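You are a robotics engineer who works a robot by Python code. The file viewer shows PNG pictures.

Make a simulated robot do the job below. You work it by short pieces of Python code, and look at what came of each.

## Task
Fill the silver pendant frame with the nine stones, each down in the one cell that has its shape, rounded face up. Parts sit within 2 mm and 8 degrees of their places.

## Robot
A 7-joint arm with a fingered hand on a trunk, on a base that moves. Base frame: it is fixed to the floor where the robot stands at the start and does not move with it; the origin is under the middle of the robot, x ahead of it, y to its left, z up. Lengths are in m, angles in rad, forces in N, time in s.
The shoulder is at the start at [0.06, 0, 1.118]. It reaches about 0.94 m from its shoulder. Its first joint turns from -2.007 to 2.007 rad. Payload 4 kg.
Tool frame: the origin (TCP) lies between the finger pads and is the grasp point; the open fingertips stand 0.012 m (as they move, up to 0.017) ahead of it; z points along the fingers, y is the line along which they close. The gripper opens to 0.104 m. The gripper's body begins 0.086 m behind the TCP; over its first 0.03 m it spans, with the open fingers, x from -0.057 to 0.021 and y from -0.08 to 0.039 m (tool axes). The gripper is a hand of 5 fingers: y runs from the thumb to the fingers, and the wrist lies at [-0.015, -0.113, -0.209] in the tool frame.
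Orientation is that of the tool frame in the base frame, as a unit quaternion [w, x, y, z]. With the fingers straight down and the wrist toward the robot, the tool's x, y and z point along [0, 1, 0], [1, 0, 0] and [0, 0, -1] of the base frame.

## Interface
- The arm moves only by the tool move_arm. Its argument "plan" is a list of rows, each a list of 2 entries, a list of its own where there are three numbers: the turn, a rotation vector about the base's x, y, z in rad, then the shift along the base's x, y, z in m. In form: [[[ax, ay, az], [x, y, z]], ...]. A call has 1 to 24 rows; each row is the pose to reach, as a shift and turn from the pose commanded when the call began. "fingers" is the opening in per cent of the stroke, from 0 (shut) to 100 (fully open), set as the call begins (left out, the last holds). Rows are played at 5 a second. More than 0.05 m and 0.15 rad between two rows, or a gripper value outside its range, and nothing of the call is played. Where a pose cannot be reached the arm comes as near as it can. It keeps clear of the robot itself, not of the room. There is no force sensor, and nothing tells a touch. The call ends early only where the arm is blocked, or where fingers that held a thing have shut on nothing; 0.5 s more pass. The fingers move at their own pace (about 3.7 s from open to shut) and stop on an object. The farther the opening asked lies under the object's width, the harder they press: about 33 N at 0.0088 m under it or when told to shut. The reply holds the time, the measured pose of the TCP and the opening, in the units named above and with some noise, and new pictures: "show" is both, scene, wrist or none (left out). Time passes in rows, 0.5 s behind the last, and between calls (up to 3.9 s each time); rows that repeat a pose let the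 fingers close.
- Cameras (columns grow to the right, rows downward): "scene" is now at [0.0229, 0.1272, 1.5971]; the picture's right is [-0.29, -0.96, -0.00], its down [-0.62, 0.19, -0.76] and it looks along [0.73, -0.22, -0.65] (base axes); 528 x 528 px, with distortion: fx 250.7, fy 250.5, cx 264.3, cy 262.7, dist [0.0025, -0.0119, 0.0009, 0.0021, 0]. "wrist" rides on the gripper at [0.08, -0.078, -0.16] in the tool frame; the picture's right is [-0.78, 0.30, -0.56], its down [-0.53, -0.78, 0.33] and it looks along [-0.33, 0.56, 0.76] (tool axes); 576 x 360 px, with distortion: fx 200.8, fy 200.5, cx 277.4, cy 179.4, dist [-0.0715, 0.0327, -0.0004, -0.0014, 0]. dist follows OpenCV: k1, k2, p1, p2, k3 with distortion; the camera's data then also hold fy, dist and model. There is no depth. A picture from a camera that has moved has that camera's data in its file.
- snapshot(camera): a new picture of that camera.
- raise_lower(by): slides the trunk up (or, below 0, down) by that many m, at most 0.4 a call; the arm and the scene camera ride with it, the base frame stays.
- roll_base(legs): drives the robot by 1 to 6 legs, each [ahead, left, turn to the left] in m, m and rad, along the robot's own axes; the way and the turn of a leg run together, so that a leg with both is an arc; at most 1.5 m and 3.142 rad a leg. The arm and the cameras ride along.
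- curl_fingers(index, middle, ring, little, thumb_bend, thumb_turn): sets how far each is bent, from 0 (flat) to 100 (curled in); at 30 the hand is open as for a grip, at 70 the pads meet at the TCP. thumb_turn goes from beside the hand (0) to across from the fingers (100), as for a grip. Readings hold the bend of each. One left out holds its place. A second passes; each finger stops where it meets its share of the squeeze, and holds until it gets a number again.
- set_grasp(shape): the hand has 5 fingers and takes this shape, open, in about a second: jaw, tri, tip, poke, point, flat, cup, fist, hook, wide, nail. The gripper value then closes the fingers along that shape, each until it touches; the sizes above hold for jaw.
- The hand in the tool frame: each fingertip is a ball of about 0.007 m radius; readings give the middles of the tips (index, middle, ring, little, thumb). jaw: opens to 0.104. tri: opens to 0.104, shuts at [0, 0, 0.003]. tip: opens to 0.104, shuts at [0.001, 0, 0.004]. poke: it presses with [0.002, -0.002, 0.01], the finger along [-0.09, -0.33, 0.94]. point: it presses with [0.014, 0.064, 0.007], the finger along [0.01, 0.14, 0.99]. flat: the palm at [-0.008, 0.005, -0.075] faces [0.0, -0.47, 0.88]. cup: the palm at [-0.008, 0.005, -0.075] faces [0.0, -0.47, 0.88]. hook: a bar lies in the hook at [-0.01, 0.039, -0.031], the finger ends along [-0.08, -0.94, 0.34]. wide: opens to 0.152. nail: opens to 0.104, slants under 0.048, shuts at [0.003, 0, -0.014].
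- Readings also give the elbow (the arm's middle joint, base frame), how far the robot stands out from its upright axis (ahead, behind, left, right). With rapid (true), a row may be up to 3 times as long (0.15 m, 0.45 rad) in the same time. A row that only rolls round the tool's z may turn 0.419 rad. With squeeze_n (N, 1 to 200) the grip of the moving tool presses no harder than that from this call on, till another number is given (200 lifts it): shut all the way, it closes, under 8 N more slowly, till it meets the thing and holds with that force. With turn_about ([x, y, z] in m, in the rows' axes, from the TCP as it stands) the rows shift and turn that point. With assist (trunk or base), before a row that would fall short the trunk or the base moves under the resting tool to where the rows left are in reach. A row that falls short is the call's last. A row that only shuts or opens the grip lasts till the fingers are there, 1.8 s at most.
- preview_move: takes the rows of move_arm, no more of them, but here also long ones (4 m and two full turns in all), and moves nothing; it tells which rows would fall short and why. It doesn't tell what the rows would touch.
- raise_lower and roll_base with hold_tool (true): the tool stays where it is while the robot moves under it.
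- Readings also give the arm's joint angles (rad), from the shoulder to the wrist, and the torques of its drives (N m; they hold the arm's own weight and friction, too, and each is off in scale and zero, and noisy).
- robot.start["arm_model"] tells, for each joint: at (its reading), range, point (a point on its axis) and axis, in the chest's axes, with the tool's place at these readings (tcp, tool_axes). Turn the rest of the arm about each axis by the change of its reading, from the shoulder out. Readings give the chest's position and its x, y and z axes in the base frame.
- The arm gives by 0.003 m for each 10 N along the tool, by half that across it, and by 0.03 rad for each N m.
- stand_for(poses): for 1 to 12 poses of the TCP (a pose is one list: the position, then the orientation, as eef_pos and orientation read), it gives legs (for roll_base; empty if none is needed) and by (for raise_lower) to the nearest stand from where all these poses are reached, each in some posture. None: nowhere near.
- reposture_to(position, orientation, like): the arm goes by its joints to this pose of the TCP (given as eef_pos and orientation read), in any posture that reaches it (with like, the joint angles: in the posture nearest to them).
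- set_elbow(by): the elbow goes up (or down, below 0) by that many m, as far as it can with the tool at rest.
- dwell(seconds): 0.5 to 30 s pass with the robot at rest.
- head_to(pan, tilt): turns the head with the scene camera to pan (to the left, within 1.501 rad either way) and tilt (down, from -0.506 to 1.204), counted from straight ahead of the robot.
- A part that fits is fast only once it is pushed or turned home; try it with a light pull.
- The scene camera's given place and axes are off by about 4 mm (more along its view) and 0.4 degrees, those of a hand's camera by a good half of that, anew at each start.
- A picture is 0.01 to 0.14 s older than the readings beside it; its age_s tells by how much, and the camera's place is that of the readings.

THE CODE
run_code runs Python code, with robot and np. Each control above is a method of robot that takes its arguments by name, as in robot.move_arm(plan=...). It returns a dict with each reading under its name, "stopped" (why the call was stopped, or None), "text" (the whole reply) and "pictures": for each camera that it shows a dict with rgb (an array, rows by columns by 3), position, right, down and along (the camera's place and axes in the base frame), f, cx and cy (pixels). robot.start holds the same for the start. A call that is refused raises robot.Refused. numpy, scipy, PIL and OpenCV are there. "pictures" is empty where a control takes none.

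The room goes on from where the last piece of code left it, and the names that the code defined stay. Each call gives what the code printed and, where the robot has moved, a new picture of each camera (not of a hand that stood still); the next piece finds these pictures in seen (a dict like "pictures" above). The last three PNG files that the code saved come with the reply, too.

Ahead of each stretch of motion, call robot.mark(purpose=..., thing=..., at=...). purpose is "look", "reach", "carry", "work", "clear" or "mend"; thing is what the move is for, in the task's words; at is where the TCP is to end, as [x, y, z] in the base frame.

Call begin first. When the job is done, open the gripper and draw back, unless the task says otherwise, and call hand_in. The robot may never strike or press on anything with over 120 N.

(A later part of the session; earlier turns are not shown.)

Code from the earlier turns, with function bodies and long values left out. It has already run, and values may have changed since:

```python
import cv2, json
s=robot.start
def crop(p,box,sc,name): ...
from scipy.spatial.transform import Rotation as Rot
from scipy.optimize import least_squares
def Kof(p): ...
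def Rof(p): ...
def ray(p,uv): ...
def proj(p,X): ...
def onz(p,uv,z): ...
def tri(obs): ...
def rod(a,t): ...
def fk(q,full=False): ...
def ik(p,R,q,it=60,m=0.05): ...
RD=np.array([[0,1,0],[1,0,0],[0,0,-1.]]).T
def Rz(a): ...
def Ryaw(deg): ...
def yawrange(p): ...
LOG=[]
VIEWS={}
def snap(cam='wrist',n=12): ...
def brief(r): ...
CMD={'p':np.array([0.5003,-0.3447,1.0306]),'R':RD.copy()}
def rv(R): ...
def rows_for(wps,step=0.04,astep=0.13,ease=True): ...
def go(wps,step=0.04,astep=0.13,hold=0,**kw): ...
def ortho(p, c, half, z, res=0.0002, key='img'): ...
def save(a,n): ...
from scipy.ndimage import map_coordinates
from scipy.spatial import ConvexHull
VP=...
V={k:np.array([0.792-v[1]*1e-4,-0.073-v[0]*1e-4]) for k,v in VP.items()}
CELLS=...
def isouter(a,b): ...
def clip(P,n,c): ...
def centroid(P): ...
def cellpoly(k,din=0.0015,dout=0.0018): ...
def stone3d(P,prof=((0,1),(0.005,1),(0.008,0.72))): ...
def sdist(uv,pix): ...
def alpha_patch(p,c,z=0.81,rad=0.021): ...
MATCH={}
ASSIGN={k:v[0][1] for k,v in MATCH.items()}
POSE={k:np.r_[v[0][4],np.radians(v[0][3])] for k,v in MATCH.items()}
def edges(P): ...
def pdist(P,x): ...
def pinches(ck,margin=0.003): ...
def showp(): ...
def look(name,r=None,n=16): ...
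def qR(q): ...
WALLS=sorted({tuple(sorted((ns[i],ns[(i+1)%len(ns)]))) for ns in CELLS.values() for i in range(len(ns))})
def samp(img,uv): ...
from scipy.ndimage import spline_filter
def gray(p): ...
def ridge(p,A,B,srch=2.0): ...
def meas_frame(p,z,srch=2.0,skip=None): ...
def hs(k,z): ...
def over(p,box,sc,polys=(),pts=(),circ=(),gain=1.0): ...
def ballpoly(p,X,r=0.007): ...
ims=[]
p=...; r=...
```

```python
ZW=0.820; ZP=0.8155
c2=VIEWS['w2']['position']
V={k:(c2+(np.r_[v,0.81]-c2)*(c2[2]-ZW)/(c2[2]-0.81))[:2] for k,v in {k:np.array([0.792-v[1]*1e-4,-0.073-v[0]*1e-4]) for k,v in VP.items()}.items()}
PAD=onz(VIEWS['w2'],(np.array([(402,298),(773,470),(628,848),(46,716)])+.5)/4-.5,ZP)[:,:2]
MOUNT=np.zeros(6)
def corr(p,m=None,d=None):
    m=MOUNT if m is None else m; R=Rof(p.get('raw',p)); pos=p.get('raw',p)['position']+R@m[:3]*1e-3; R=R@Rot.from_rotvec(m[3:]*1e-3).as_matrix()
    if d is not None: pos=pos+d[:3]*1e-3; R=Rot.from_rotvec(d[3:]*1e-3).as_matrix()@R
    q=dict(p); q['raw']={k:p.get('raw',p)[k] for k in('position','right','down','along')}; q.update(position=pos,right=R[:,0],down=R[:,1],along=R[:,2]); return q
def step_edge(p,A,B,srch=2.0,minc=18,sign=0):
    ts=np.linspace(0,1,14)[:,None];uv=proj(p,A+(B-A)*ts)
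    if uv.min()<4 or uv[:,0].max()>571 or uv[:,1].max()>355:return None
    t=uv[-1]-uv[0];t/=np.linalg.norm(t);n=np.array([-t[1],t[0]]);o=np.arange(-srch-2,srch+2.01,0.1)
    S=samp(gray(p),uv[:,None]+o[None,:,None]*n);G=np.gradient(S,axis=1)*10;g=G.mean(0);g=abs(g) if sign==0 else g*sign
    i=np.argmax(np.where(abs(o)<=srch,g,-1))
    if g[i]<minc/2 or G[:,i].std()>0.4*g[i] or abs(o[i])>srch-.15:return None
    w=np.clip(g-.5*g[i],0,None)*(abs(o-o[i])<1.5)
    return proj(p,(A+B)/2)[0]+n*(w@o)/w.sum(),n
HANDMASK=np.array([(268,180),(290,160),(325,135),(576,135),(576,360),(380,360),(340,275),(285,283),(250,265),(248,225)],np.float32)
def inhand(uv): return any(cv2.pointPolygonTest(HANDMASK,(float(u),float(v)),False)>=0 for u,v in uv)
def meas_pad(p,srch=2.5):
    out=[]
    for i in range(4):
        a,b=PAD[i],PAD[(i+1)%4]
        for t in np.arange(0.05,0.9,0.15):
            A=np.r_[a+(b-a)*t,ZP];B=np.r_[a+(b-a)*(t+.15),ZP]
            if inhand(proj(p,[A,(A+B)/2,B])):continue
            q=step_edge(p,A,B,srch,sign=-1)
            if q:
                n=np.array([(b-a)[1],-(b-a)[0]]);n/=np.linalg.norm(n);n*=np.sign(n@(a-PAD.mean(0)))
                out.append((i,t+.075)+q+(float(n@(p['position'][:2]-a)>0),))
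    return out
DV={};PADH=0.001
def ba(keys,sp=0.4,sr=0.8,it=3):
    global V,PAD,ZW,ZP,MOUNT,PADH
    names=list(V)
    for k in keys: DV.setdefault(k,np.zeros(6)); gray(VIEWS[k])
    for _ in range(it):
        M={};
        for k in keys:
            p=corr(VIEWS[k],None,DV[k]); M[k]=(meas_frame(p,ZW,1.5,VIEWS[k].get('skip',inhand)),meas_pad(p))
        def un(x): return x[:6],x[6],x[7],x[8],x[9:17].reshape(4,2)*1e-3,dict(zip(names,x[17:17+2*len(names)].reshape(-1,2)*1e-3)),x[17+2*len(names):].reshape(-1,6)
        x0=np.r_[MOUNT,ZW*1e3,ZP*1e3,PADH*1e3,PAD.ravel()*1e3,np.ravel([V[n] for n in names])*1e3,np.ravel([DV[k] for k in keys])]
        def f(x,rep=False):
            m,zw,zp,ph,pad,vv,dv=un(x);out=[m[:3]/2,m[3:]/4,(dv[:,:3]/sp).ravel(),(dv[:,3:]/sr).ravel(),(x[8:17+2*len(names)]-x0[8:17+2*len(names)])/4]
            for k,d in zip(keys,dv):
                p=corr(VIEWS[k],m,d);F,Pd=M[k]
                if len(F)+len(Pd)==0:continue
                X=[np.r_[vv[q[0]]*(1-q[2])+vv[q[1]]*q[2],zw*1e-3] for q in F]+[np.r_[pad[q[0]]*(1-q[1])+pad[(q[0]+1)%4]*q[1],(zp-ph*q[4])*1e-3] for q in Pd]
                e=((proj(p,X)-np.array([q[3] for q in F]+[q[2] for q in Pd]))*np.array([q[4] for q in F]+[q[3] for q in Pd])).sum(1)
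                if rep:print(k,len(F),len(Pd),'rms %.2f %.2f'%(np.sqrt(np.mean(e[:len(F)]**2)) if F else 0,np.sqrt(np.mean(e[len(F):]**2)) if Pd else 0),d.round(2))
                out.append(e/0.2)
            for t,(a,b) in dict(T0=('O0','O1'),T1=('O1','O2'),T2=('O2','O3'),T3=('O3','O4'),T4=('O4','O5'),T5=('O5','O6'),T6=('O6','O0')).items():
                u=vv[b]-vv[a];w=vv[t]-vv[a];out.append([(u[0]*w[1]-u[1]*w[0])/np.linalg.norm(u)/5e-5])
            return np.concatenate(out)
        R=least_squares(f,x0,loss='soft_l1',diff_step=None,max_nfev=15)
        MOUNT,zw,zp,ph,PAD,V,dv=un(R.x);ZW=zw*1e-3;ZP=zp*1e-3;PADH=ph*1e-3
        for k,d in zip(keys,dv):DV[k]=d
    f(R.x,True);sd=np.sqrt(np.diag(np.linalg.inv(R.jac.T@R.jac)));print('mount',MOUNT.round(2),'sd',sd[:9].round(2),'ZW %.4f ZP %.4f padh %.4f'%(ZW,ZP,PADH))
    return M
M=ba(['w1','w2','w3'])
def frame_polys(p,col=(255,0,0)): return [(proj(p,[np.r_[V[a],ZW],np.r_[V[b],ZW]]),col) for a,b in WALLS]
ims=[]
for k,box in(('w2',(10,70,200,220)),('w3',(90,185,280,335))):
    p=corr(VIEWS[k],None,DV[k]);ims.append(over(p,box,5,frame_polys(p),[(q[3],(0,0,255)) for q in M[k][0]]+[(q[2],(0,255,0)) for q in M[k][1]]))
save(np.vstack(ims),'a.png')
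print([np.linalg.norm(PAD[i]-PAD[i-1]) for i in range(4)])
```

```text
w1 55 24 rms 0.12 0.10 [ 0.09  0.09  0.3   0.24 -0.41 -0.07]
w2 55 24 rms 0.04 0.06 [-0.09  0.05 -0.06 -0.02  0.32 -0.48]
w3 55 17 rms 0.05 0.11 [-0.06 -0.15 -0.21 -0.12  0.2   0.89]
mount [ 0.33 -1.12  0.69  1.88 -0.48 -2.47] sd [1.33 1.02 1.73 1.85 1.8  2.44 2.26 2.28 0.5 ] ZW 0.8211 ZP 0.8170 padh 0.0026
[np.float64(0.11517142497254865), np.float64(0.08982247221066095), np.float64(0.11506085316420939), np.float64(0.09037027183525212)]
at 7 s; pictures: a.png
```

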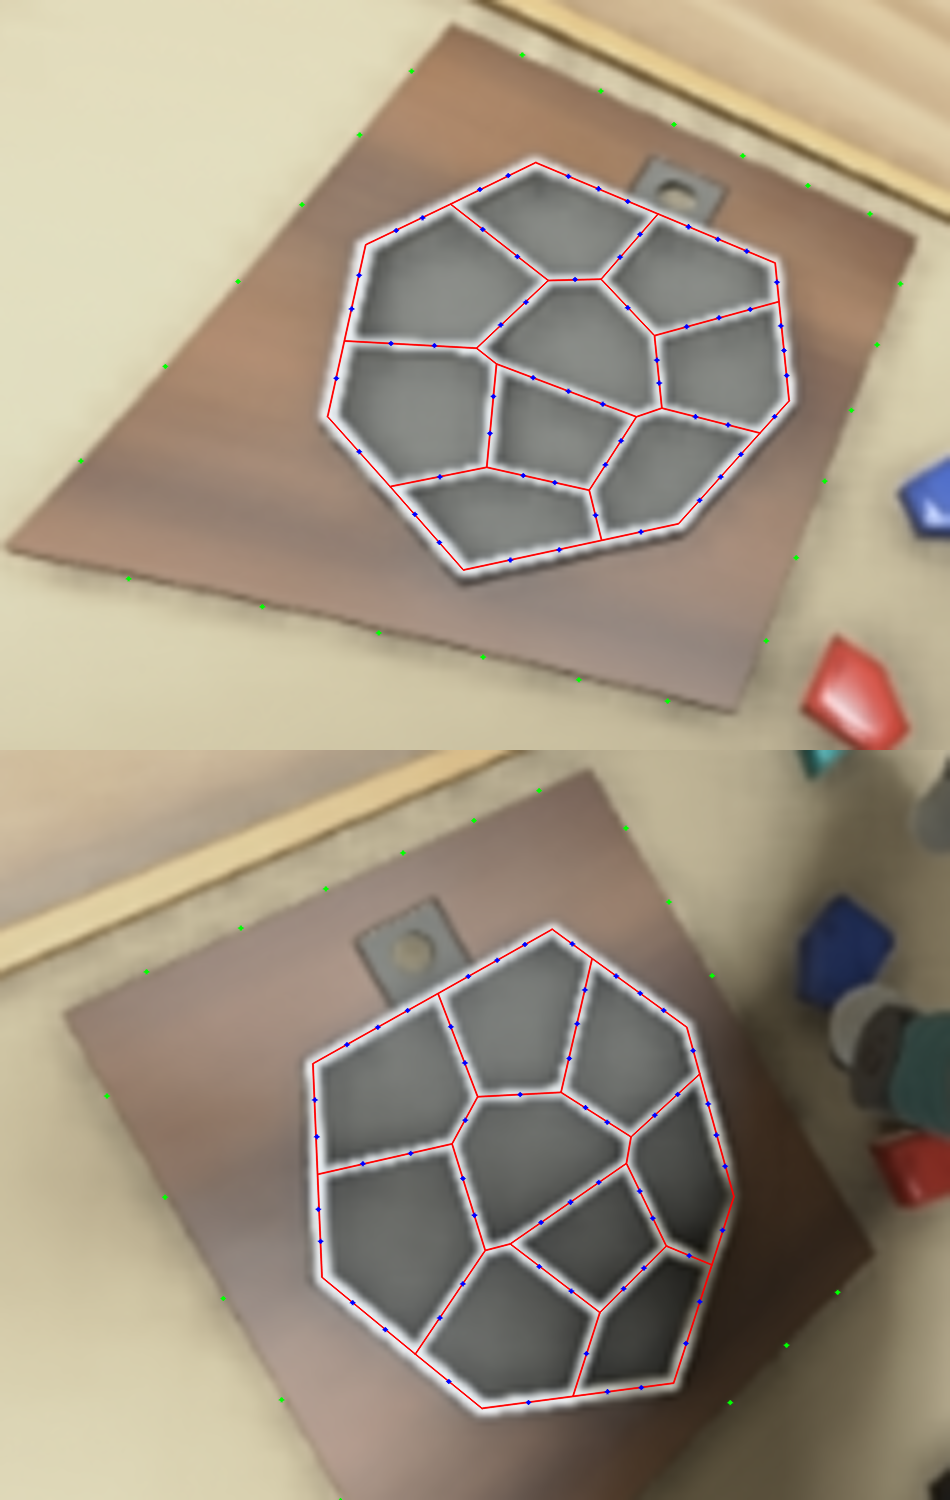

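```python
def C(k): return corr(VIEWS[k],None,DV.get(k))
def colf(p):
    if 'cf' not in p: p['cf']=[spline_filter(p['img'][...,i],3) for i in range(3)]
    return p['cf']
def csamp(p,uv): return np.stack([samp(c,uv) for c in colf(p)],-1)
def sil_meas(p,X,srch=1.2,skip=None,minc=22,dl=1.5):
    uv=proj(p,X);h=ConvexHull(uv);Pn=uv[h.vertices];out=[];o=np.arange(-srch-1.6,srch+1.61,0.1)
    for a,t,n,L in edges(Pn):
        if L<2.5:continue
        m=max(1,int((L-2.4)/dl)+1)
        for u in (np.linspace(1.2,L-1.2,m) if m>1 else [L/2]):
            q=a+t*u
            if q.min()<4 or q[0]>571 or q[1]>355 or (skip and skip([q])):continue
            S=np.mean([csamp(p,q+t*w+o[:,None]*n) for w in(-.6,0,.6)],0);G=np.gradient(S,axis=0)*10
            ax=S[np.argmin(abs(o-1.5))]-S[np.argmin(abs(o+1.3))];c=np.linalg.norm(ax)
            if c<minc:continue
            g=G@ax/c;i=np.argmax(np.where(abs(o)<=srch,g,-1e9))
            w=np.clip(g-.6*g[i],0,None)*(abs(o-o[i])<1.2)
            if w.sum()<=0:continue
            out.append(q+n*(w@o)/w.sum())
    return np.array(out).reshape(-1,2)
SP=dict(din=0.0015,dout=0.0018,zt=0.8155,h1=0.005,h2=0.008,sc=0.72)
def smodel(k,sp=None):
    sp=sp or SP; return stone3d(cellpoly(ASSIGN[k],sp['din'],sp['dout']),((0,1),(sp['h1'],1),(sp['h2'],sp['sc'])))
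def place3(Mo,x,z): return Mo@Rz(x[2]).T+[x[0],x[1],z]
for k in POSE:
    cc=VIEWS['w1' if k in('red1','white','orange','tq1') else 'w2']; u=proj(cc,np.r_[MATCH[k][0][4],0.81]); POSE[k][:2]=onz(C('w1' if k in('red1','white','orange','tq1') else 'w2'),u,0.8195)[0,:2]
for k in('w1','w2','w3'): colf(VIEWS[k])
def thumbskip(uv): return any(np.hypot(u-264,v-240.5)<10.5 or (u>264 and 236<v<263) or (u>280 and 200<v<274) for u,v in uv)
OBS=[(k,v) for k in('tq2','blue','red2','black','tq3') for v in('w2','w3')]+[(k,'w1') for k in('blue','red2','tq3')]
def fit_all(OBS,its=5):
    ks=sorted({o[0] for o in OBS});pn=list(SP)
    for it in range(its):
        cams={v:C(v) for _,v in OBS}
        Ms=[sil_meas(cams[v],place3(smodel(k),POSE[k],SP['zt']),1.5 if it<2 else 1.0,thumbskip if v=='w3' else None) for k,v in OBS]
        def f(x,rep=False):
            sp=dict(zip(pn,x[:6]*[1e-3,1e-3,1e-3,1e-3,1e-3,1]));ps=dict(zip(ks,x[6:].reshape(-1,3)*[1e-3,1e-3,1]));mo={k:smodel(k,sp) for k in ks}
            e=[sdist(proj(cams[v],place3(mo[k],ps[k],sp['zt'])),m) for (k,v),m in zip(OBS,Ms)]
            if rep: print([(o,len(a),round(float(a.mean()),2),round(float(a.std()),2)) for o,a in zip(OBS,e)]);return sp,ps
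            return np.r_[np.concatenate(e)/0.2,(x[5]-.74)/.03]
        R=least_squares(f,np.r_[np.array([SP[n] for n in pn])/[1e-3,1e-3,1e-3,1e-3,1e-3,1],np.ravel([POSE[k]*[1e3,1e3,1] for k in ks])],loss='soft_l1',max_nfev=20)
        SP.update(dict(zip(pn,R.x[:6]*[1e-3,1e-3,1e-3,1e-3,1e-3,1])));POSE.update(dict(zip(ks,R.x[6:].reshape(-1,3)*[1e-3,1e-3,1])))
    f(R.x,True);print(SP,np.sqrt(np.diag(np.linalg.inv(R.jac.T@R.jac)))[:6]);return Ms
Ms=fit_all(OBS)
def stone_polys(p,X,col=(255,255,0)):
    n=len(X)//3;uv=proj(p,X);return [(uv[:n],(0,255,0)),(uv[n:2*n],col),(uv[2*n:],(255,0,255))]
ims=[]
for (k,v),m in list(zip(OBS,Ms))[:10]:
    p=C(v);X=place3(smodel(k),POSE[k],SP['zt']);c=proj(p,X).mean(0).astype(int);c[1]=min(c[1],335)
    ims.append(over(p,(c[0]-25,c[1]-25,c[0]+25,c[1]+25),7,stone_polys(p,X),[(q,(255,0,0)) for q in m]))
save(np.vstack([np.hstack(ims[0::2]),np.hstack(ims[1::2])]),'a.png')
print(POSE)
for k in('w2','w3'):
  p=C(k)
  for outer in(0,1):
    ws=[]
    for q in M[k][0]:
        if isouter(q[0],q[1])==outer:
            a=onz(p,[q[3]-q[4]*q[5]/2,q[3]+q[4]*q[5]/2],ZW);t=V[q[0]]-V[q[1]];t/=np.linalg.norm(t);ws.append((abs((a[0]-a[1])[:2]@[t[1],-t[0]])*1e3,q[5],q[6],q[7]))
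    print(k,outer,np.median(ws,0))
```

```text
[(('tq2', 'w2'), 32, -0.04, 0.29), (('tq2', 'w3'), 34, 0.0, 0.18), (('blue', 'w2'), 36, -0.01, 0.12), (('blue', 'w3'), 28, -0.1, 0.17), (('red2', 'w2'), 38, 0.04, 0.06), (('red2', 'w3'), 14, 0.05, 0.18), (('black', 'w2'), 76, 0.02, 0.11), (('black', 'w3'), 47, 0.03, 0.15), (('tq3', 'w2'), 45, -0.13, 0.27), (('tq3', 'w3'), 26, 0.03, 0.25), (('blue', 'w1'), 14, 0.05, 0.09), (('red2', 'w1'), 13, -0.01, 0.09), (('tq3', 'w1'), 16, 0.05, 0.19)]
{'din': np.float64(0.0011413015498477764), 'dout': np.float64(0.0014378253308814357), 'zt': np.float64(0.8154130454240875), 'h1': np.float64(0.004632493489729173), 'h2': np.float64(0.006354891289266863), 'sc': np.float64(0.9767810160914838)} [0.0529 0.0589 0.0859 0.7511 0.1529 0.0068]
{'red1': array([ 0.7468, -0.0105,  2.3213]), 'white': array([ 0.6644, -0.0162,  1.1694]), 'orange': array([ 0.59  , -0.0506, -1.6232]), 'tq1': array([ 0.6306, -0.0903,  1.9548]), 'tq2': array([ 0.8101, -0.2071,  2.5833]), 'blue': array([ 0.7555, -0.1919, -1.5663]), 'red2': array([ 0.7075, -0.1955, -1.0205]), 'black': array([ 0.6424, -0.1848,  1.5295]), 'tq3': array([ 0.6555, -0.2684,  1.7968])}
w2 0 [  2.3563   2.6    218.7473 124.2793]
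w2 1 [  2.6429   3.     230.3205 124.5584]
w3 0 [  2.3833   2.85   214.0145  88.7962]
w3 1 [  2.6456   3.1    226.2361 106.0879]
at 7 s; pictures: a.png
```

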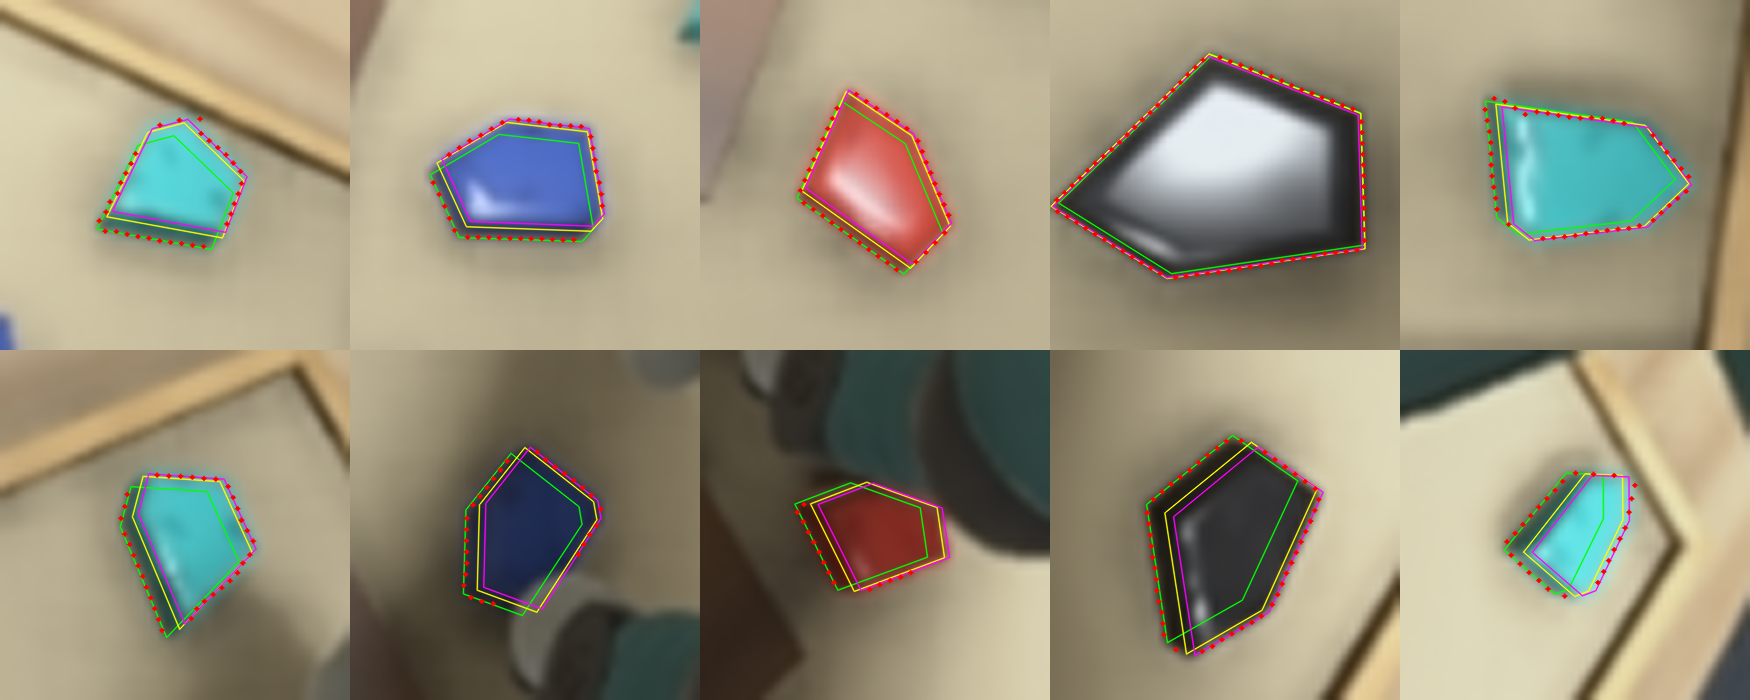

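```python
CT=np.array([0.080,-0.078,-0.160]); RCT=Rot.from_rotvec([-0.6726,0.6728,2.5080]).as_matrix()
def tool_of(k):
    p=VIEWS[k];R=Rof(p)@RCT.T;pos=p['position'].copy();d=DV.get(k)
    if d is not None: pos=pos+d[:3]*1e-3;R=Rot.from_rotvec(d[3:]*1e-3).as_matrix()@R
    return pos-R@CT,R
def ball_meas(p,X,r,a0,a1):
    c=proj(p,X)[0];rp=r*200.7/((X-p['position'])@Rof(p)[:,2]);o=np.arange(-3.4,3.41,.1);out=[]
    for a in np.radians(np.arange(a0,a1,8)):
        n=np.array([np.cos(a),np.sin(a)]);S=csamp(p,c+(rp+o[:,None])*n);G=np.gradient(S,axis=0)*10;ax=S[52]-S[18];cc=np.linalg.norm(ax)
        if cc<18:continue
        g=G@ax/cc;i=np.argmax(np.where(abs(o)<1.6,g,-1e9));w=np.clip(g-.6*g[i],0,None)*(abs(o-o[i])<1.2);out.append(c+(rp+(w@o)/w.sum())*n)
    return np.array(out).reshape(-1,2)
ims=[]
for k in('w0','w1','w2','w3'):
    colf(VIEWS[k]);p=C(k);tp,Rt=tool_of(k);col=[]
    for i,r_,a in((0,0.0068,(45,205)),(4,0.0076,(165,300))):
        X=tp+Rt@p['r']['fingertips'][i];m=ball_meas(p,X,r_,*a);c=proj(p,X)[0];dep=(X-p['position'])@Rof(p)[:,2]
        if len(m)>5:
            R=least_squares(lambda x:np.linalg.norm(m-c-x[:2],axis=1)-x[2],[0,0,7],loss='soft_l1',f_scale=.1);print(k,i,len(m),R.x*dep/200.7*1e3,R.fun.std())
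        c=c.astype(int);col.append(over(p,(c[0]-16,c[1]-16,c[0]+16,c[1]+16),11,[(ballpoly(p,X,r_),(255,255,0))],[(q,(255,0,0)) for q in m],gain=1.2))
    ims.append(np.vstack(col))
save(np.hstack(ims),'a.png')
```

```text
w0 0 14 [0.5823 1.8636 6.8386] 0.49070979032050877
w0 4 16 [0.1164 0.2199 7.0878] 0.8306876800915092
w1 0 16 [-0.8718  1.2865  4.5373] 0.6157504609240674
w1 4 16 [-0.1639  0.003   6.908 ] 0.6808008198145911
w2 0 20 [ 0.2987 -1.1235  6.4571] 0.12232732105699072
w2 4 15 [-0.7237 -1.8635  7.3323] 0.9491639502833692
w3 0 12 [ 0.0032 -1.7035  7.2759] 0.07285497864911081
w3 4 15 [ 0.8773 -1.2203  7.8016] 0.060466341993633765
at 7 s; pictures: a.png
```

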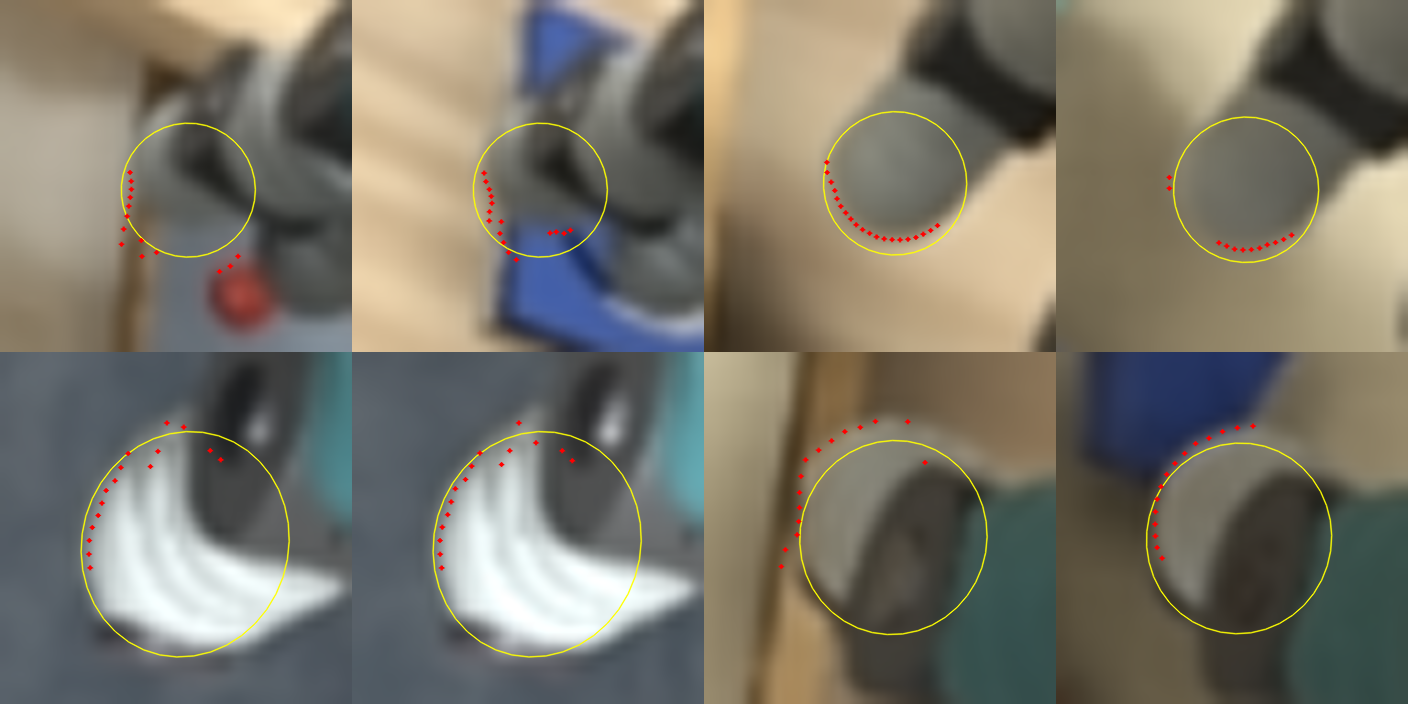

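```python
def tcp_px(m):
    p=VIEWS['w3'];R=Rof(p)@RCT.T;return proj(corr(p,m),p['position']-R@CT+R@[0,0,0.0035])[0]
TCPPX=tcp_px(MOUNT)+[0.2,-1.35];print(TCPPX,tcp_px(np.zeros(6)))
import inspect
def ba(keys,sp=0.4,sr=0.8,it=2,extra=None):
    global V,PAD,ZW,ZP,MOUNT,PADH
    names=list(V)
    for k in keys: DV.setdefault(k,np.zeros(6)); gray(VIEWS[k])
    for _ in range(it):
        M={};
        for k in keys:
            p=C(k); M[k]=VIEWS[k].get('meas') or (meas_frame(p,ZW,1.5,VIEWS[k].get('skip',inhand)),meas_pad(p))
        def un(x): return x[:6],x[6],x[7],x[8],x[9:17].reshape(4,2)*1e-3,x[17:17+2*len(names)].reshape(-1,2)*1e-3,x[17+2*len(names):].reshape(-1,6)
        x0=np.r_[MOUNT,ZW*1e3,ZP*1e3,PADH*1e3,PAD.ravel()*1e3,np.ravel([V[n] for n in names])*1e3,np.ravel([DV[k] for k in keys])]
        ix=names.index;A={}
        for k in keys:
            F,Pd=M[k];A[k]=(np.array([ix(q[0]) for q in F],int),np.array([ix(q[1]) for q in F],int),np.array([q[2] for q in F]).reshape(-1,1),np.array([q[0] for q in Pd],int),np.array([q[1] for q in Pd]).reshape(-1,1),np.array([q[4] for q in Pd]),np.array([q[3] for q in F]+[q[2] for q in Pd]).reshape(-1,2),np.array([q[4] for q in F]+[q[3] for q in Pd]).reshape(-1,2))
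        def f(x,rep=False):
            m,zw,zp,ph,pad,vv,dv=un(x);out=[m[:3]/2,m[3:]/4,(dv[:,:3]/sp).ravel(),(dv[:,3:]/sr).ravel(),(x[8:17+2*len(names)]-x0[8:17+2*len(names)])/10,(tcp_px(m)-TCPPX)/0.4]
            for k,d in zip(keys,dv):
                p=corr(VIEWS[k],m,d);a,b,t,i,u,sd,uv,n=A[k]
                X=np.r_[np.c_[vv[a]*(1-t)+vv[b]*t,np.full(len(a),zw*1e-3)],np.c_[pad[i]*(1-u)+pad[(i+1)%4]*u,(zp-ph*sd)*1e-3]]
                e=((proj(p,X)-uv)*n).sum(1)
                if rep:print(k,len(a),len(i),'rms %.2f %.2f'%(np.sqrt(np.mean(e[:len(a)]**2)) if len(a) else 0,np.sqrt(np.mean(e[len(a):]**2)) if len(i) else 0),d.round(2))
                out.append(e/0.2)
            for j in range(7):
                u=vv[ix('O%d'%((j+1)%7))]-vv[ix('O%d'%j)];w=vv[ix('T%d'%j)]-vv[ix('O%d'%j)];out.append([(u[0]*w[1]-u[1]*w[0])/np.linalg.norm(u)/5e-5])
            return np.concatenate(out)
        R=least_squares(lambda y:f(x0+y),x0*0,loss='soft_l1',max_nfev=15,jac='2-point',x_scale=1.0);xx=x0+R.x
        MOUNT,zw,zp,ph,PAD,vv,dv=un(xx);V=dict(zip(names,vv));ZW=zw*1e-3;ZP=zp*1e-3;PADH=ph*1e-3
        for k,d in zip(keys,dv):DV[k]=d
    f(xx,True);sd=np.sqrt(np.diag(np.linalg.inv(R.jac.T@R.jac)));print('mount',MOUNT.round(2),'sd',sd[:9].round(2),'ZW %.4f ZP %.4f padh %.4f'%(ZW,ZP,PADH))
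    return M
M=ba(['w1','w2','w3'])
def smodel(k,sp=None):
    sp=sp or SP; return stone3d(cellpoly(ASSIGN[k],sp['din'],sp['dout']),((0,1),(sp['h1'],1),(sp['h1']+0.0015,0.74)))
SP['h1']=0.006;SP['zt']=ZW-0.0057
def fit_all(OBS,its=4,skips={}):
    ks=sorted({o[0] for o in OBS});pn=['din','dout','zt','h1']
    for it in range(its):
        cams={v:C(v) for _,v in OBS}
        Ms=[sil_meas(cams[v],place3(smodel(k),POSE[k],SP['zt']),1.5 if it<2 else 1.0,skips.get(v)) for k,v in OBS]
        def f(x,rep=False):
            sp=dict(zip(pn,x[:4]*1e-3));ps=dict(zip(ks,x[4:].reshape(-1,3)*[1e-3,1e-3,.1]));mo={k:smodel(k,sp) for k in ks}
            e=[sdist(proj(cams[v],place3(mo[k],ps[k],sp['zt'])),m) for (k,v),m in zip(OBS,Ms)]
            if rep: print([(o,len(a),round(float(a.mean()),2),round(float(a.std()),2)) for o,a in zip(OBS,e)])
            return np.concatenate(e)/0.2
        x0=np.r_[np.array([SP[n] for n in pn])*1e3,np.ravel([POSE[k]*[1e3,1e3,10] for k in ks])]
        R=least_squares(lambda y:f(x0+y),x0*0,loss='soft_l1',max_nfev=20);x=x0+R.x
        SP.update(dict(zip(pn,x[:4]*1e-3)));POSE.update(dict(zip(ks,x[4:].reshape(-1,3)*[1e-3,1e-3,.1])))
    f(x,True);print({k:round(SP[k],5) for k in pn},np.sqrt(np.diag(np.linalg.inv(R.jac.T@R.jac)))[:4]);return Ms
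Ms=fit_all(OBS,skips={'w3':thumbskip})
for k in('w1','w2','w3'):
    tp,Rt=tool_of(k); c=VIEWS[k]['r'].get('cmd',(np.array([0.5003,-0.3447,1.0306]),RD)); print(k,(tp-c[0])*1e3,rv(Rt@c[1].T)*1e3,(np.array(VIEWS[k]['r']['eef_pos'])-c[0])*1e3)
cellpoly.__defaults__=(SP['din'],SP['dout'])
showp()
print(POSE['blue'])
```

```text
[271.383  217.3545] [271.5475 217.048 ]
w1 55 24 rms 0.12 0.11 [ 0.04  0.1   0.34  0.28 -0.39 -0.03]
w2 55 24 rms 0.04 0.06 [-0.09  0.24 -0.07  0.07  0.33 -0.4 ]
w3 55 17 rms 0.05 0.11 [ 0.05 -0.47 -0.21 -0.26  0.11  0.97]
mount [ 0.16  0.03  0.85  2.2  -0.86 -2.86] sd [0.54 0.67 1.47 1.96 1.83 2.66 1.23 1.25 0.51] ZW 0.8203 ZP 0.8161 padh 0.0026
[(('tq2', 'w2'), 34, -0.05, 0.28), (('tq2', 'w3'), 36, -0.02, 0.19), (('blue', 'w2'), 39, -0.03, 0.1), (('blue', 'w3'), 29, -0.08, 0.13), (('red2', 'w2'), 38, 0.07, 0.06), (('red2', 'w3'), 15, 0.04, 0.13), (('black', 'w2'), 76, 0.03, 0.11), (('black', 'w3'), 51, 0.02, 0.22), (('tq3', 'w2'), 46, -0.14, 0.26), (('tq3', 'w3'), 26, 0.04, 0.25), (('blue', 'w1'), 14, 0.05, 0.08), (('red2', 'w1'), 13, -0.0, 0.09), (('tq3', 'w1'), 16, 0.06, 0.19)]
{'din': np.float64(0.00124), 'dout': np.float64(0.0015), 'zt': np.float64(0.8145), 'h1': np.float64(0.0063)} [0.0381 0.0541 0.0761 0.1049]
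w1 [-0.4276  0.407   0.4008] [-0.2689  0.7479  0.6262] [0. 0. 0.]
w2 [-0.1269  1.1987  0.3859] [0.1082 1.7293 0.4791] [-0.3  0.9 -0.2]
w3 [-1.1151  0.6692  0.2866] [3.5845 0.7865 0.241 ] [-2.1 -0.6  0.5]
red1 B 133
    (1, 4) wedge 32 ang 16 off 4.1 mg 3.5 dir -68 w 21.5 ['', 'A:-4.2']
    (0, 3) wedge 32 ang 16 off 3.2 mg 6.0 dir -1 w 19.3 ['', 'H:-4.2']
    (2, 4) wedge 35 ang 17 off 0.9 mg 5.7 dir -101 w 17.7 ['C:-4.2', 'A:-4.2']
    (1, 3) wedge 35 ang 18 off 3.5 mg 3.7 dir -35 w 23.6 ['', 'H:-4.2']
    (0, 2) wedge 47 ang 24 off 0.8 mg 5.9 dir 37 w 17.0 ['', 'C:-4.2']
white H 67
    (1, 4) wedge 29 ang 15 off 0.1 mg 6.1 dir -3 w 17.4 ['B:-4.2 C:8.6', 'F:5.9 J:-3.4']
    (0, 4) wedge 34 ang 17 off 2.4 mg 3.0 dir 29 w 19.1 ['A:-4.2 B:7.7 G:7.9', 'F:8.3 J:-4.2']
    (2, 6) wedge 37 ang 18 off 0.3 mg 5.6 dir -69 w 20.0 ['B:8.9 C:-4.2', 'G:-4.2']
orange J -93
    (0, 2) wedge 8 ang 4 off 0.5 mg 5.7 dir 16 w 14.4 ['H:-4.2', 'E:-4.2']
    (1, 3) wedge 23 ang 12 off 0.2 mg 6.0 dir -69 w 14.9 ['D:-4.2', 'F:-4.2']
tq1 A 112
    (1, 4) wedge 15 ang 8 off 0.8 mg 5.6 dir -92 w 19.1 ['B:-4.2', '']
    (0, 3) wedge 23 ang 12 off 0.8 mg 5.8 dir 3 w 17.2 ['', 'G:-4.2 H:8.6']
    (0, 2) wedge 32 ang 16 off 2.8 mg 3.3 dir 30 w 17.9 ['', 'B:7.3 G:7.9 H:-4.2']
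    (2, 4) wedge 34 ang 17 off 3.2 mg 3.4 dir -116 w 18.9 ['B:7.2 G:8.0 H:-4.2', '']
tq2 C 148
    (0, 3) wedge 1 ang 1 off 0.3 mg 5.8 dir -52 w 18.6 ['', 'H:-4.2']
    (1, 4) wedge 28 ang 14 off 0.3 mg 3.7 dir -105 w 19.6 ['', 'B:-4.2 H:7.9']
    (2, 4) wedge 40 ang 20 off 2.0 mg 5.5 dir -139 w 18.1 ['D:-2.6', 'B:-4.2']
    (1, 3) wedge 40 ang 20 off 6.6 mg 3.9 dir -71 w 16.2 ['', 'D:8.4 H:-4.2 J:7.1']
blue F -90
    (1, 4) wedge 3 ang 2 off 3.0 mg 5.9 dir 122 w 16.2 ['', 'H:5.5 J:-3.0']
    (2, 5) wedge 16 ang 8 off 0.6 mg 5.2 dir 45 w 21.1 ['G:-4.2', 'E:-3.3']
    (0, 4) wedge 35 ang 18 off 5.5 mg 6.0 dir 140 w 13.0 ['', 'J:-4.2']
red2 E -58
    (0, 2) wedge 3 ang 2 off 3.7 mg 3.0 dir -128 w 13.4 ['', 'F:-4.0 J:6.5']
    (1, 4) wedge 22 ang 13 off 3.1 mg 3.0 dir 146 w 17.4 ['', 'D:-3.8 J:7.9']
    (0, 3) wedge 30 ang 15 off 3.5 mg 6.4 dir -145 w 10.2 ['', 'J:-4.2']
    (1, 3) wedge 42 ang 21 off 2.7 mg 3.9 dir 179 w 11.9 ['', 'F:6.6 J:-4.1']
black G 88
    (1, 3) wedge 12 ang 6 off 4.2 mg 5.7 dir 86 w 17.5 ['', 'H:-4.2']
    (0, 3) wedge 28 ang 15 off 3.3 mg 5.7 dir 107 w 16.2 ['', 'F:8.9 H:-4.2 J:8.4']
    (2, 4) wedge 46 ang 23 off 1.0 mg 6.2 dir 15 w 21.3 ['A:-4.2', 'F:-4.2']
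    (1, 4) wedge 43 ang 23 off 3.3 mg 3.0 dir 58 w 18.3 ['', 'F:-4.2 H:7.6 J:7.3']
tq3 D 103
    (0, 3) wedge 11 ang 6 off 0.4 mg 6.6 dir -86 w 12.8 ['', 'H:8.0 J:-4.2']
    (1, 3) wedge 49 ang 25 off 8.1 mg 3.0 dir -105 w 8.9 ['', 'E:5.6 J:-3.1']
    (1, 5) wedge 30 ang 28 off 0.4 mg 3.0 dir -152 w 19.6 ['', 'C:-3.8 H:6.2']
    (0, 2) wedge 47 ang 39 off 7.3 mg 3.0 dir -60 w 10.4 ['', 'E:-4.2 J:6.7']
[ 0.7546 -0.1921 -1.5632]
at 7 s; pictures: none, as the robot has not moved
```

```python
def R2(a): return Rz(a)[:2,:2]
def wrap(a): return (a+180)%360-180
def grasp_pose(k,e,near):
    ck=ASSIGN[k];g=[g for g in pinches(ck) if g['e']==e][0];c=centroid(cellpoly(ck));x=POSE[k]
    pos=x[:2]+R2(x[2])@((g['b1']+g['b2'])/2-c);yaw=g['dir']+np.degrees(x[2]);yaw=near+((yaw-near+90)%180-90)
    return pos,yaw,g
def loc(k,skip=inhand,srch=2.0,sp=0.4,sr=0.8,show=True):
    gray(VIEWS[k]);colf(VIEWS[k]);VIEWS[k]['skip']=skip;d=np.zeros(6)
    for it in range(3):
        p=corr(VIEWS[k],None,d);F=meas_frame(p,ZW,srch if it==0 else 1.2,skip);Pd=meas_pad(p)
        if len(F)+len(Pd)<3:e=np.zeros(1);break
        X=[np.r_[V[q[0]]*(1-q[2])+V[q[1]]*q[2],ZW] for q in F]+[np.r_[PAD[q[0]]*(1-q[1])+PAD[(q[0]+1)%4]*q[1],ZP-PADH*q[4]] for q in Pd]
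        uv=np.array([q[3] for q in F]+[q[2] for q in Pd]);n=np.array([q[4] for q in F]+[q[3] for q in Pd]);sg=np.r_[np.full(len(F),.15),np.full(len(Pd),.3)]
        g=lambda d:((proj(corr(VIEWS[k],None,d),X)-uv)*n).sum(1)
        d=least_squares(lambda d:np.r_[d[:3]/sp,d[3:]/sr,g(d)/sg],d,loss='soft_l1').x;e=g(d)
    DV[k]=d;VIEWS[k]['meas']=(F,Pd);tp,Rt=tool_of(k);c=VIEWS[k]['r']['cmd']
    if show:print(k,'n',len(F),len(Pd),'rms %.2f'%np.sqrt(np.mean(e**2)),'dv',d.round(2),'tcp',tp,'act-cmd',((tp-c[0])*1e3).round(2),(rv(Rt@c[1].T)*1e3).round(1))
    return tp,Rt
def yaw_of(R): return np.degrees(np.arctan2(R[1,1],R[0,1]))
pos,yaw,g=grasp_pose('blue',(2,5),-44);print(pos,yaw)
robot.mark(purpose='reach',thing='blue stone',at=[*pos,0.8265])
r=go([(np.r_[pos,0.8400]-[-0.0008,0.0007,0.0003],Ryaw(yaw)),(np.r_[pos,0.8265]-[-0.0008,0.0007,0.0003],Ryaw(yaw),0.007)]);print(r['fingertips'],r['joint torques'])
p=look('w4');tp,Rt=loc('w4')
def tips_polys(k):
    p=C(k);tp,Rt=tool_of(k);return [(ballpoly(p,tp+Rt@p['r']['fingertips'][i],r_),(0,255,255)) for i,r_ in((0,.0066),(4,.0075))]
pc=C('w4');save(over(pc,(180,160,320,290),8,frame_polys(pc)+stone_polys(pc,place3(smodel('blue'),POSE['blue'],SP['zt']))+tips_polys('w4'),gain=1.3),'a.png')
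```

```text
[ 0.7531 -0.1927] -44.12980616467192
{'stopped': None, 'time': 8.3, 'eef_pos': [0.752, -0.1933, 0.827], 'orientation': [-0.001, 0.92, 0.392, 0.0], 'width': 0.029, 'bend': [58.0, 93.0, 95.0, 96.0, 58.0, 100.0], 'joint angles': [0.501, 0.927, 0.349, 1.714, 1.349, -0.517, -1.096], 'chest position': [0.1617, -0.0203, 1.1185]}
[[-0.0001, 0.0224, 0.0041], [-0.0087, -0.0039, -0.0466], [-0.0245, -0.0067, -0.0547], [-0.0353, -0.0084, -0.0606], [0.0001, -0.0235, 0.0031]] [-1.54, -15.82, 1.98, -5.24, -0.41, -0.48, 0.02]
w4 n 55 16 rms 0.08 dv [-0.61 -0.08  1.14 -0.38  0.38 -0.7 ] tcp [ 0.754  -0.1916  0.8274] act-cmd [0.08 1.81 1.21] [2.9 3.5 6.4]
at 8 s; pictures: scene, wrist, a.png
```

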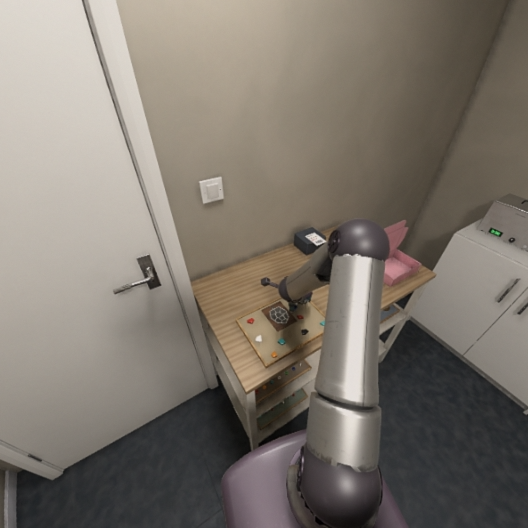

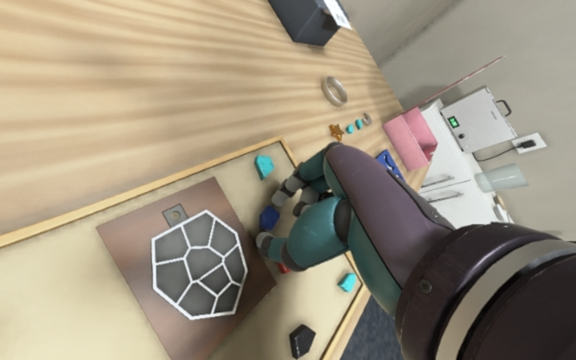

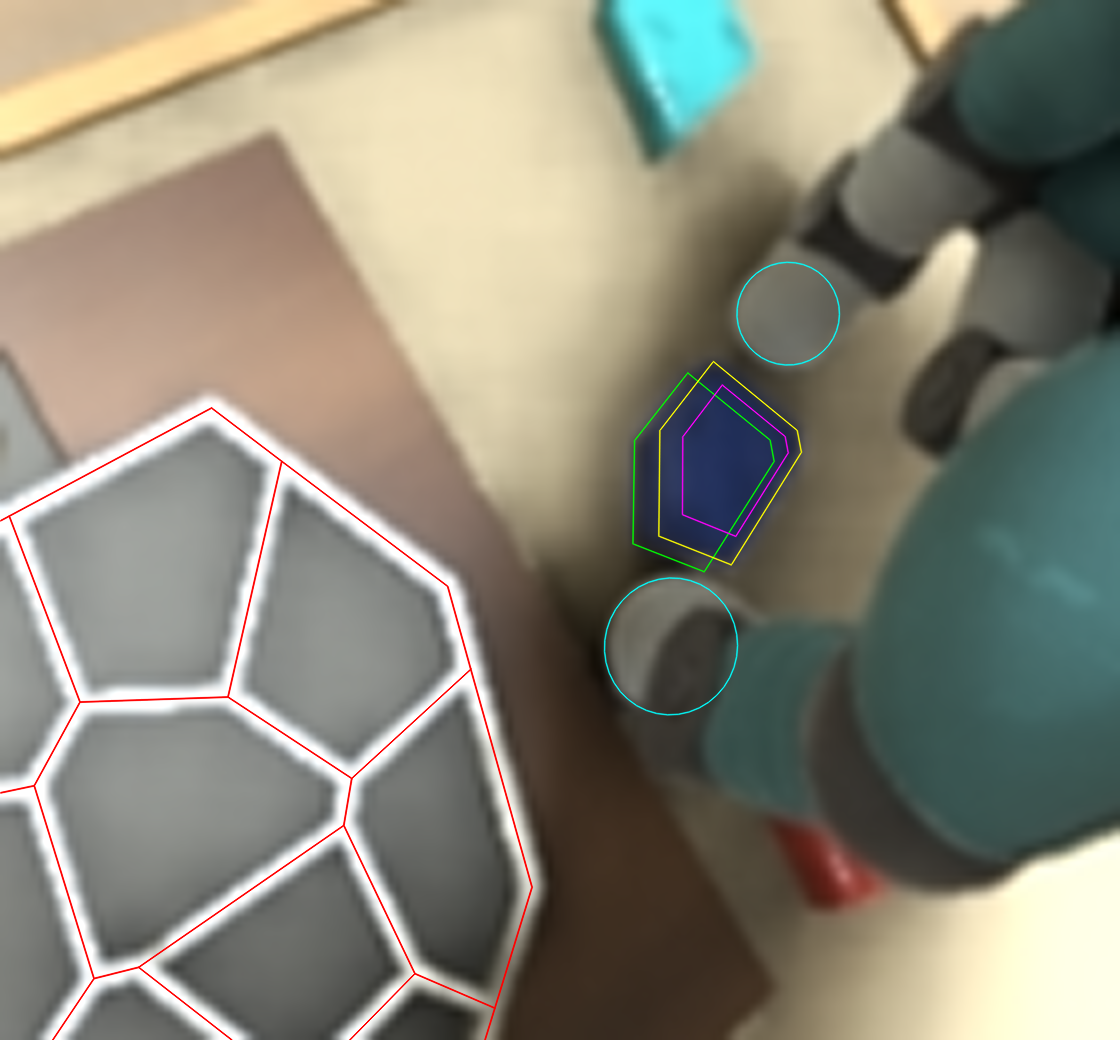

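```python
r=go([(CMD['p']+[-0.0007,-0.0011,-0.0012],CMD['R'])],hold=3,fingers=0,squeeze_n=5);print(r['text'])
p=look('w5');tp,Rt=loc('w5')
pc=C('w5');save(over(pc,(230,180,310,260),12,stone_polys(pc,place3(smodel('blue'),POSE['blue'],SP['zt']))+tips_polys('w5'),gain=1.5),'a.png')
```

```text
{'stopped': None, 'time': 9.7, 'eef_pos': [0.7516, -0.1934, 0.8266], 'orientation': [-0.001, 0.92, 0.392, 0.0], 'width': 0.0159, 'bend': [67.0, 96.0, 98.0, 99.0, 63.0, 100.0], 'joint angles': [0.503, 0.929, 0.347, 1.712, 1.347, -0.517, -1.096], 'chest position': [0.1612, -0.0202, 1.1185]}
time: 9.7
eef_pos: [0.7516, -0.1934, 0.8266]
orientation: [-0.001, 0.92, 0.392, 0.0]
width: 0.0159
shape: tip
bend: [67.0, 96.0, 98.0, 99.0, 63.0, 100.0]
fingertips: [[0.0006, 0.011, 0.0033], [-0.0088, -0.0034, -0.0523], [-0.0251, -0.0071, -0.0598], [-0.0358, -0.0074, -0.0658], [0.0001, -0.0159, 0.0023]]
joint angles: [0.503, 0.929, 0.347, 1.712, 1.347, -0.517, -1.096]
joint torques: [-1.46, -14.84, 2.14, -4.44, -0.16, -0.3, -0.09]
elbow: [0.4658, -0.1545, 1.3294]
joints allow a turn about the tool's z of: [5.585, -3.665]
trunk travel left (down, up): [-0.698, 0.292]
robot x, y, heading: [0.159, -0.0245, -0.002]
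stands out: [0.635, 0.276, 0.276, 0.276]
chest position: [0.1612, -0.0202, 1.1185]
chest axes: [[1.0, -0.0001, -0.0014], [0.0001, 1.0, -0.0001], [0.0014, 0.0001, 1.0]]
head pan, tilt: [-0.295, 0.703]
w5 n 55 16 rms 0.08 dv [ 0.43  0.27  0.99 -0.12  0.01 -0.21] tcp [ 0.7536 -0.1925  0.8273] act-cmd [0.41 2.07 2.25] [3.  1.4 5.9]
at 10 s; pictures: scene, wrist, a.png
```

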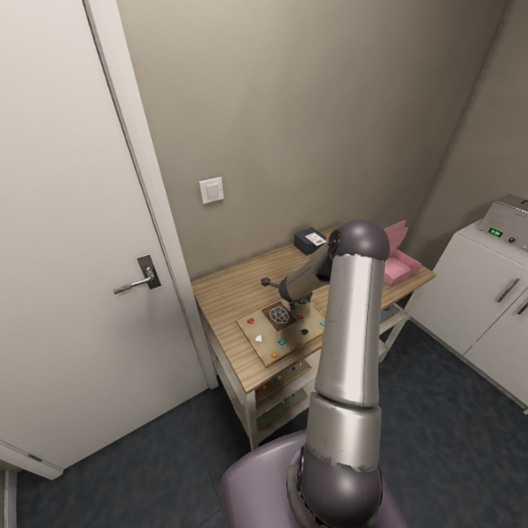

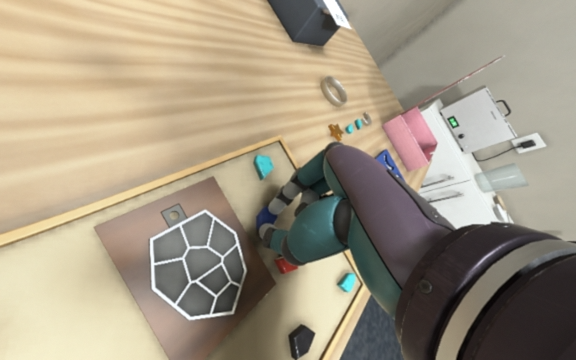

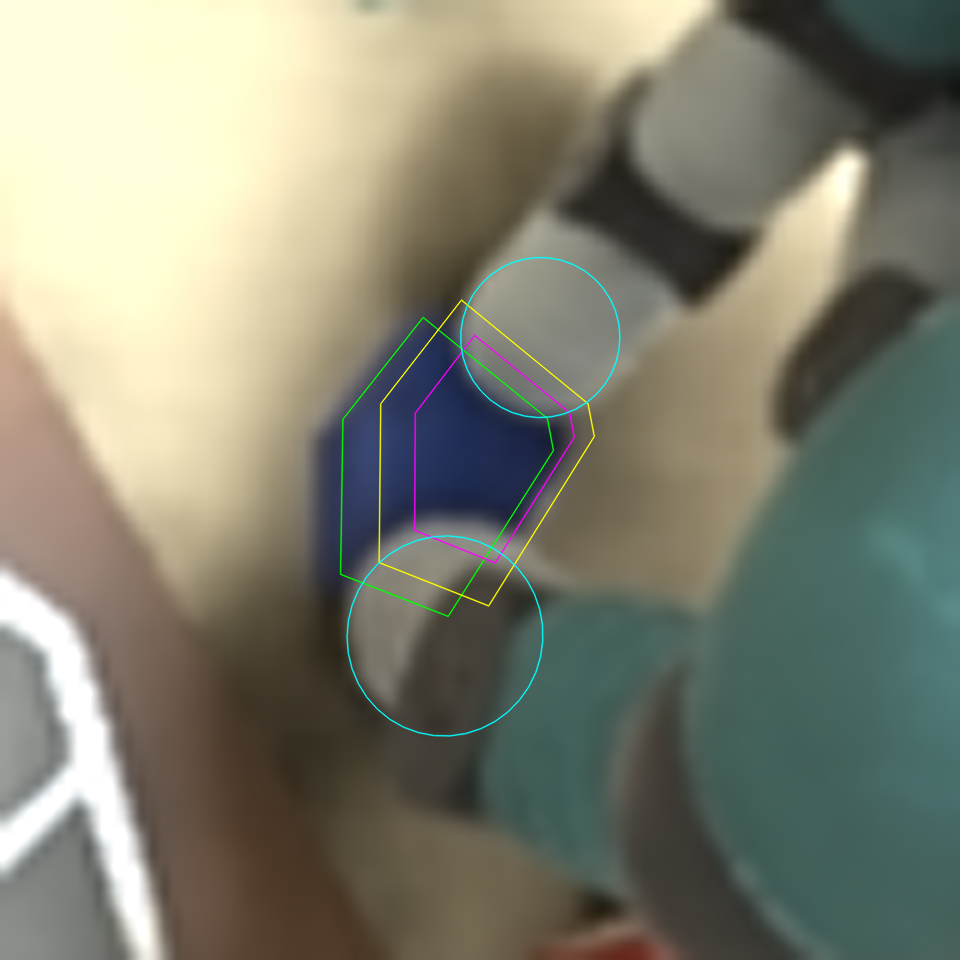

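```python
def fingerskip(k,m=1.6):
    p=C(k);tp,Rt=tool_of(k);ft=np.array(p['r']['fingertips'])
    a=np.vstack([ballpoly(p,tp+Rt@ft[0],.0068),ballpoly(p,tp+Rt@(ft[0]+[0.002,0.014,-0.018]),.0075)])
    b=np.vstack([ballpoly(p,tp+Rt@ft[4],.0082),ballpoly(p,tp+Rt@(ft[4]+[0,-0.012,-0.022]),.009)])
    def sk(uv):
        uv=np.array(uv,float).reshape(-1,2);return bool((sdist(a,uv)<m).any() or (sdist(b,uv)<m).any() or ((uv[:,0]>290)&(uv[:,1]>150)&(uv[:,1]<280)).any() or ((uv[:,0]>278)&(uv[:,1]>232)&(uv[:,1]<272)).any())
    return sk
def fit_stone(k,v,z=None,x=None,srch=(2.5,1.5,1.0,1.0),skip=None,minc=15):
    p=C(v);z=SP['zt'] if z is None else z;x=np.array(POSE[k] if x is None else x,float);Mo=smodel(k);sk=skip or fingerskip(v);sc=np.array([1e-3,1e-3,.1])
    for sr in srch:
        m=sil_meas(p,place3(Mo,x,z),sr,sk,minc)
        R=least_squares(lambda y:np.r_[sdist(proj(p,place3(Mo,x+y*sc,z)),m)/.2,y/5],np.zeros(3),loss='soft_l1');x=x+R.x*sc
    e=R.fun[:-3]*.2;print(k,v,'n',len(m),'mean %.2f sd %.2f'%(e.mean(),e.std()),x[:2],'rot %.1f'%np.degrees(x[2]))
    return x,m
def show_stone(k,v,X,m,name='a.png',gain=1.5,fr=False,h=36,sc=12):
    pc=C(v);c=proj(pc,X).mean(0).astype(int);c=np.clip(c,h,[575-h,359-h]);box=(c[0]-h,c[1]-h,c[0]+h,c[1]+h)
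    im=np.hstack([over(pc,box,sc,gain=gain),over(pc,box,sc,(frame_polys(pc) if fr else [])+stone_polys(pc,X)+tips_polys(v),[(q,(255,0,0)) for q in m],gain=gain)]);save(im,name)
x,m=fit_stone('blue','w5',x=POSE['blue']+[0.0005,0.002,0]);show_stone('blue','w5',place3(smodel('blue'),x,SP['zt']),m)
print(POSE['blue'])
```

```text
blue w5 n 20 mean -0.07 sd 0.07 [ 0.7538 -0.1889] rot -87.9
[ 0.7546 -0.1921 -1.5632]
at 10 s; pictures: a.png
```

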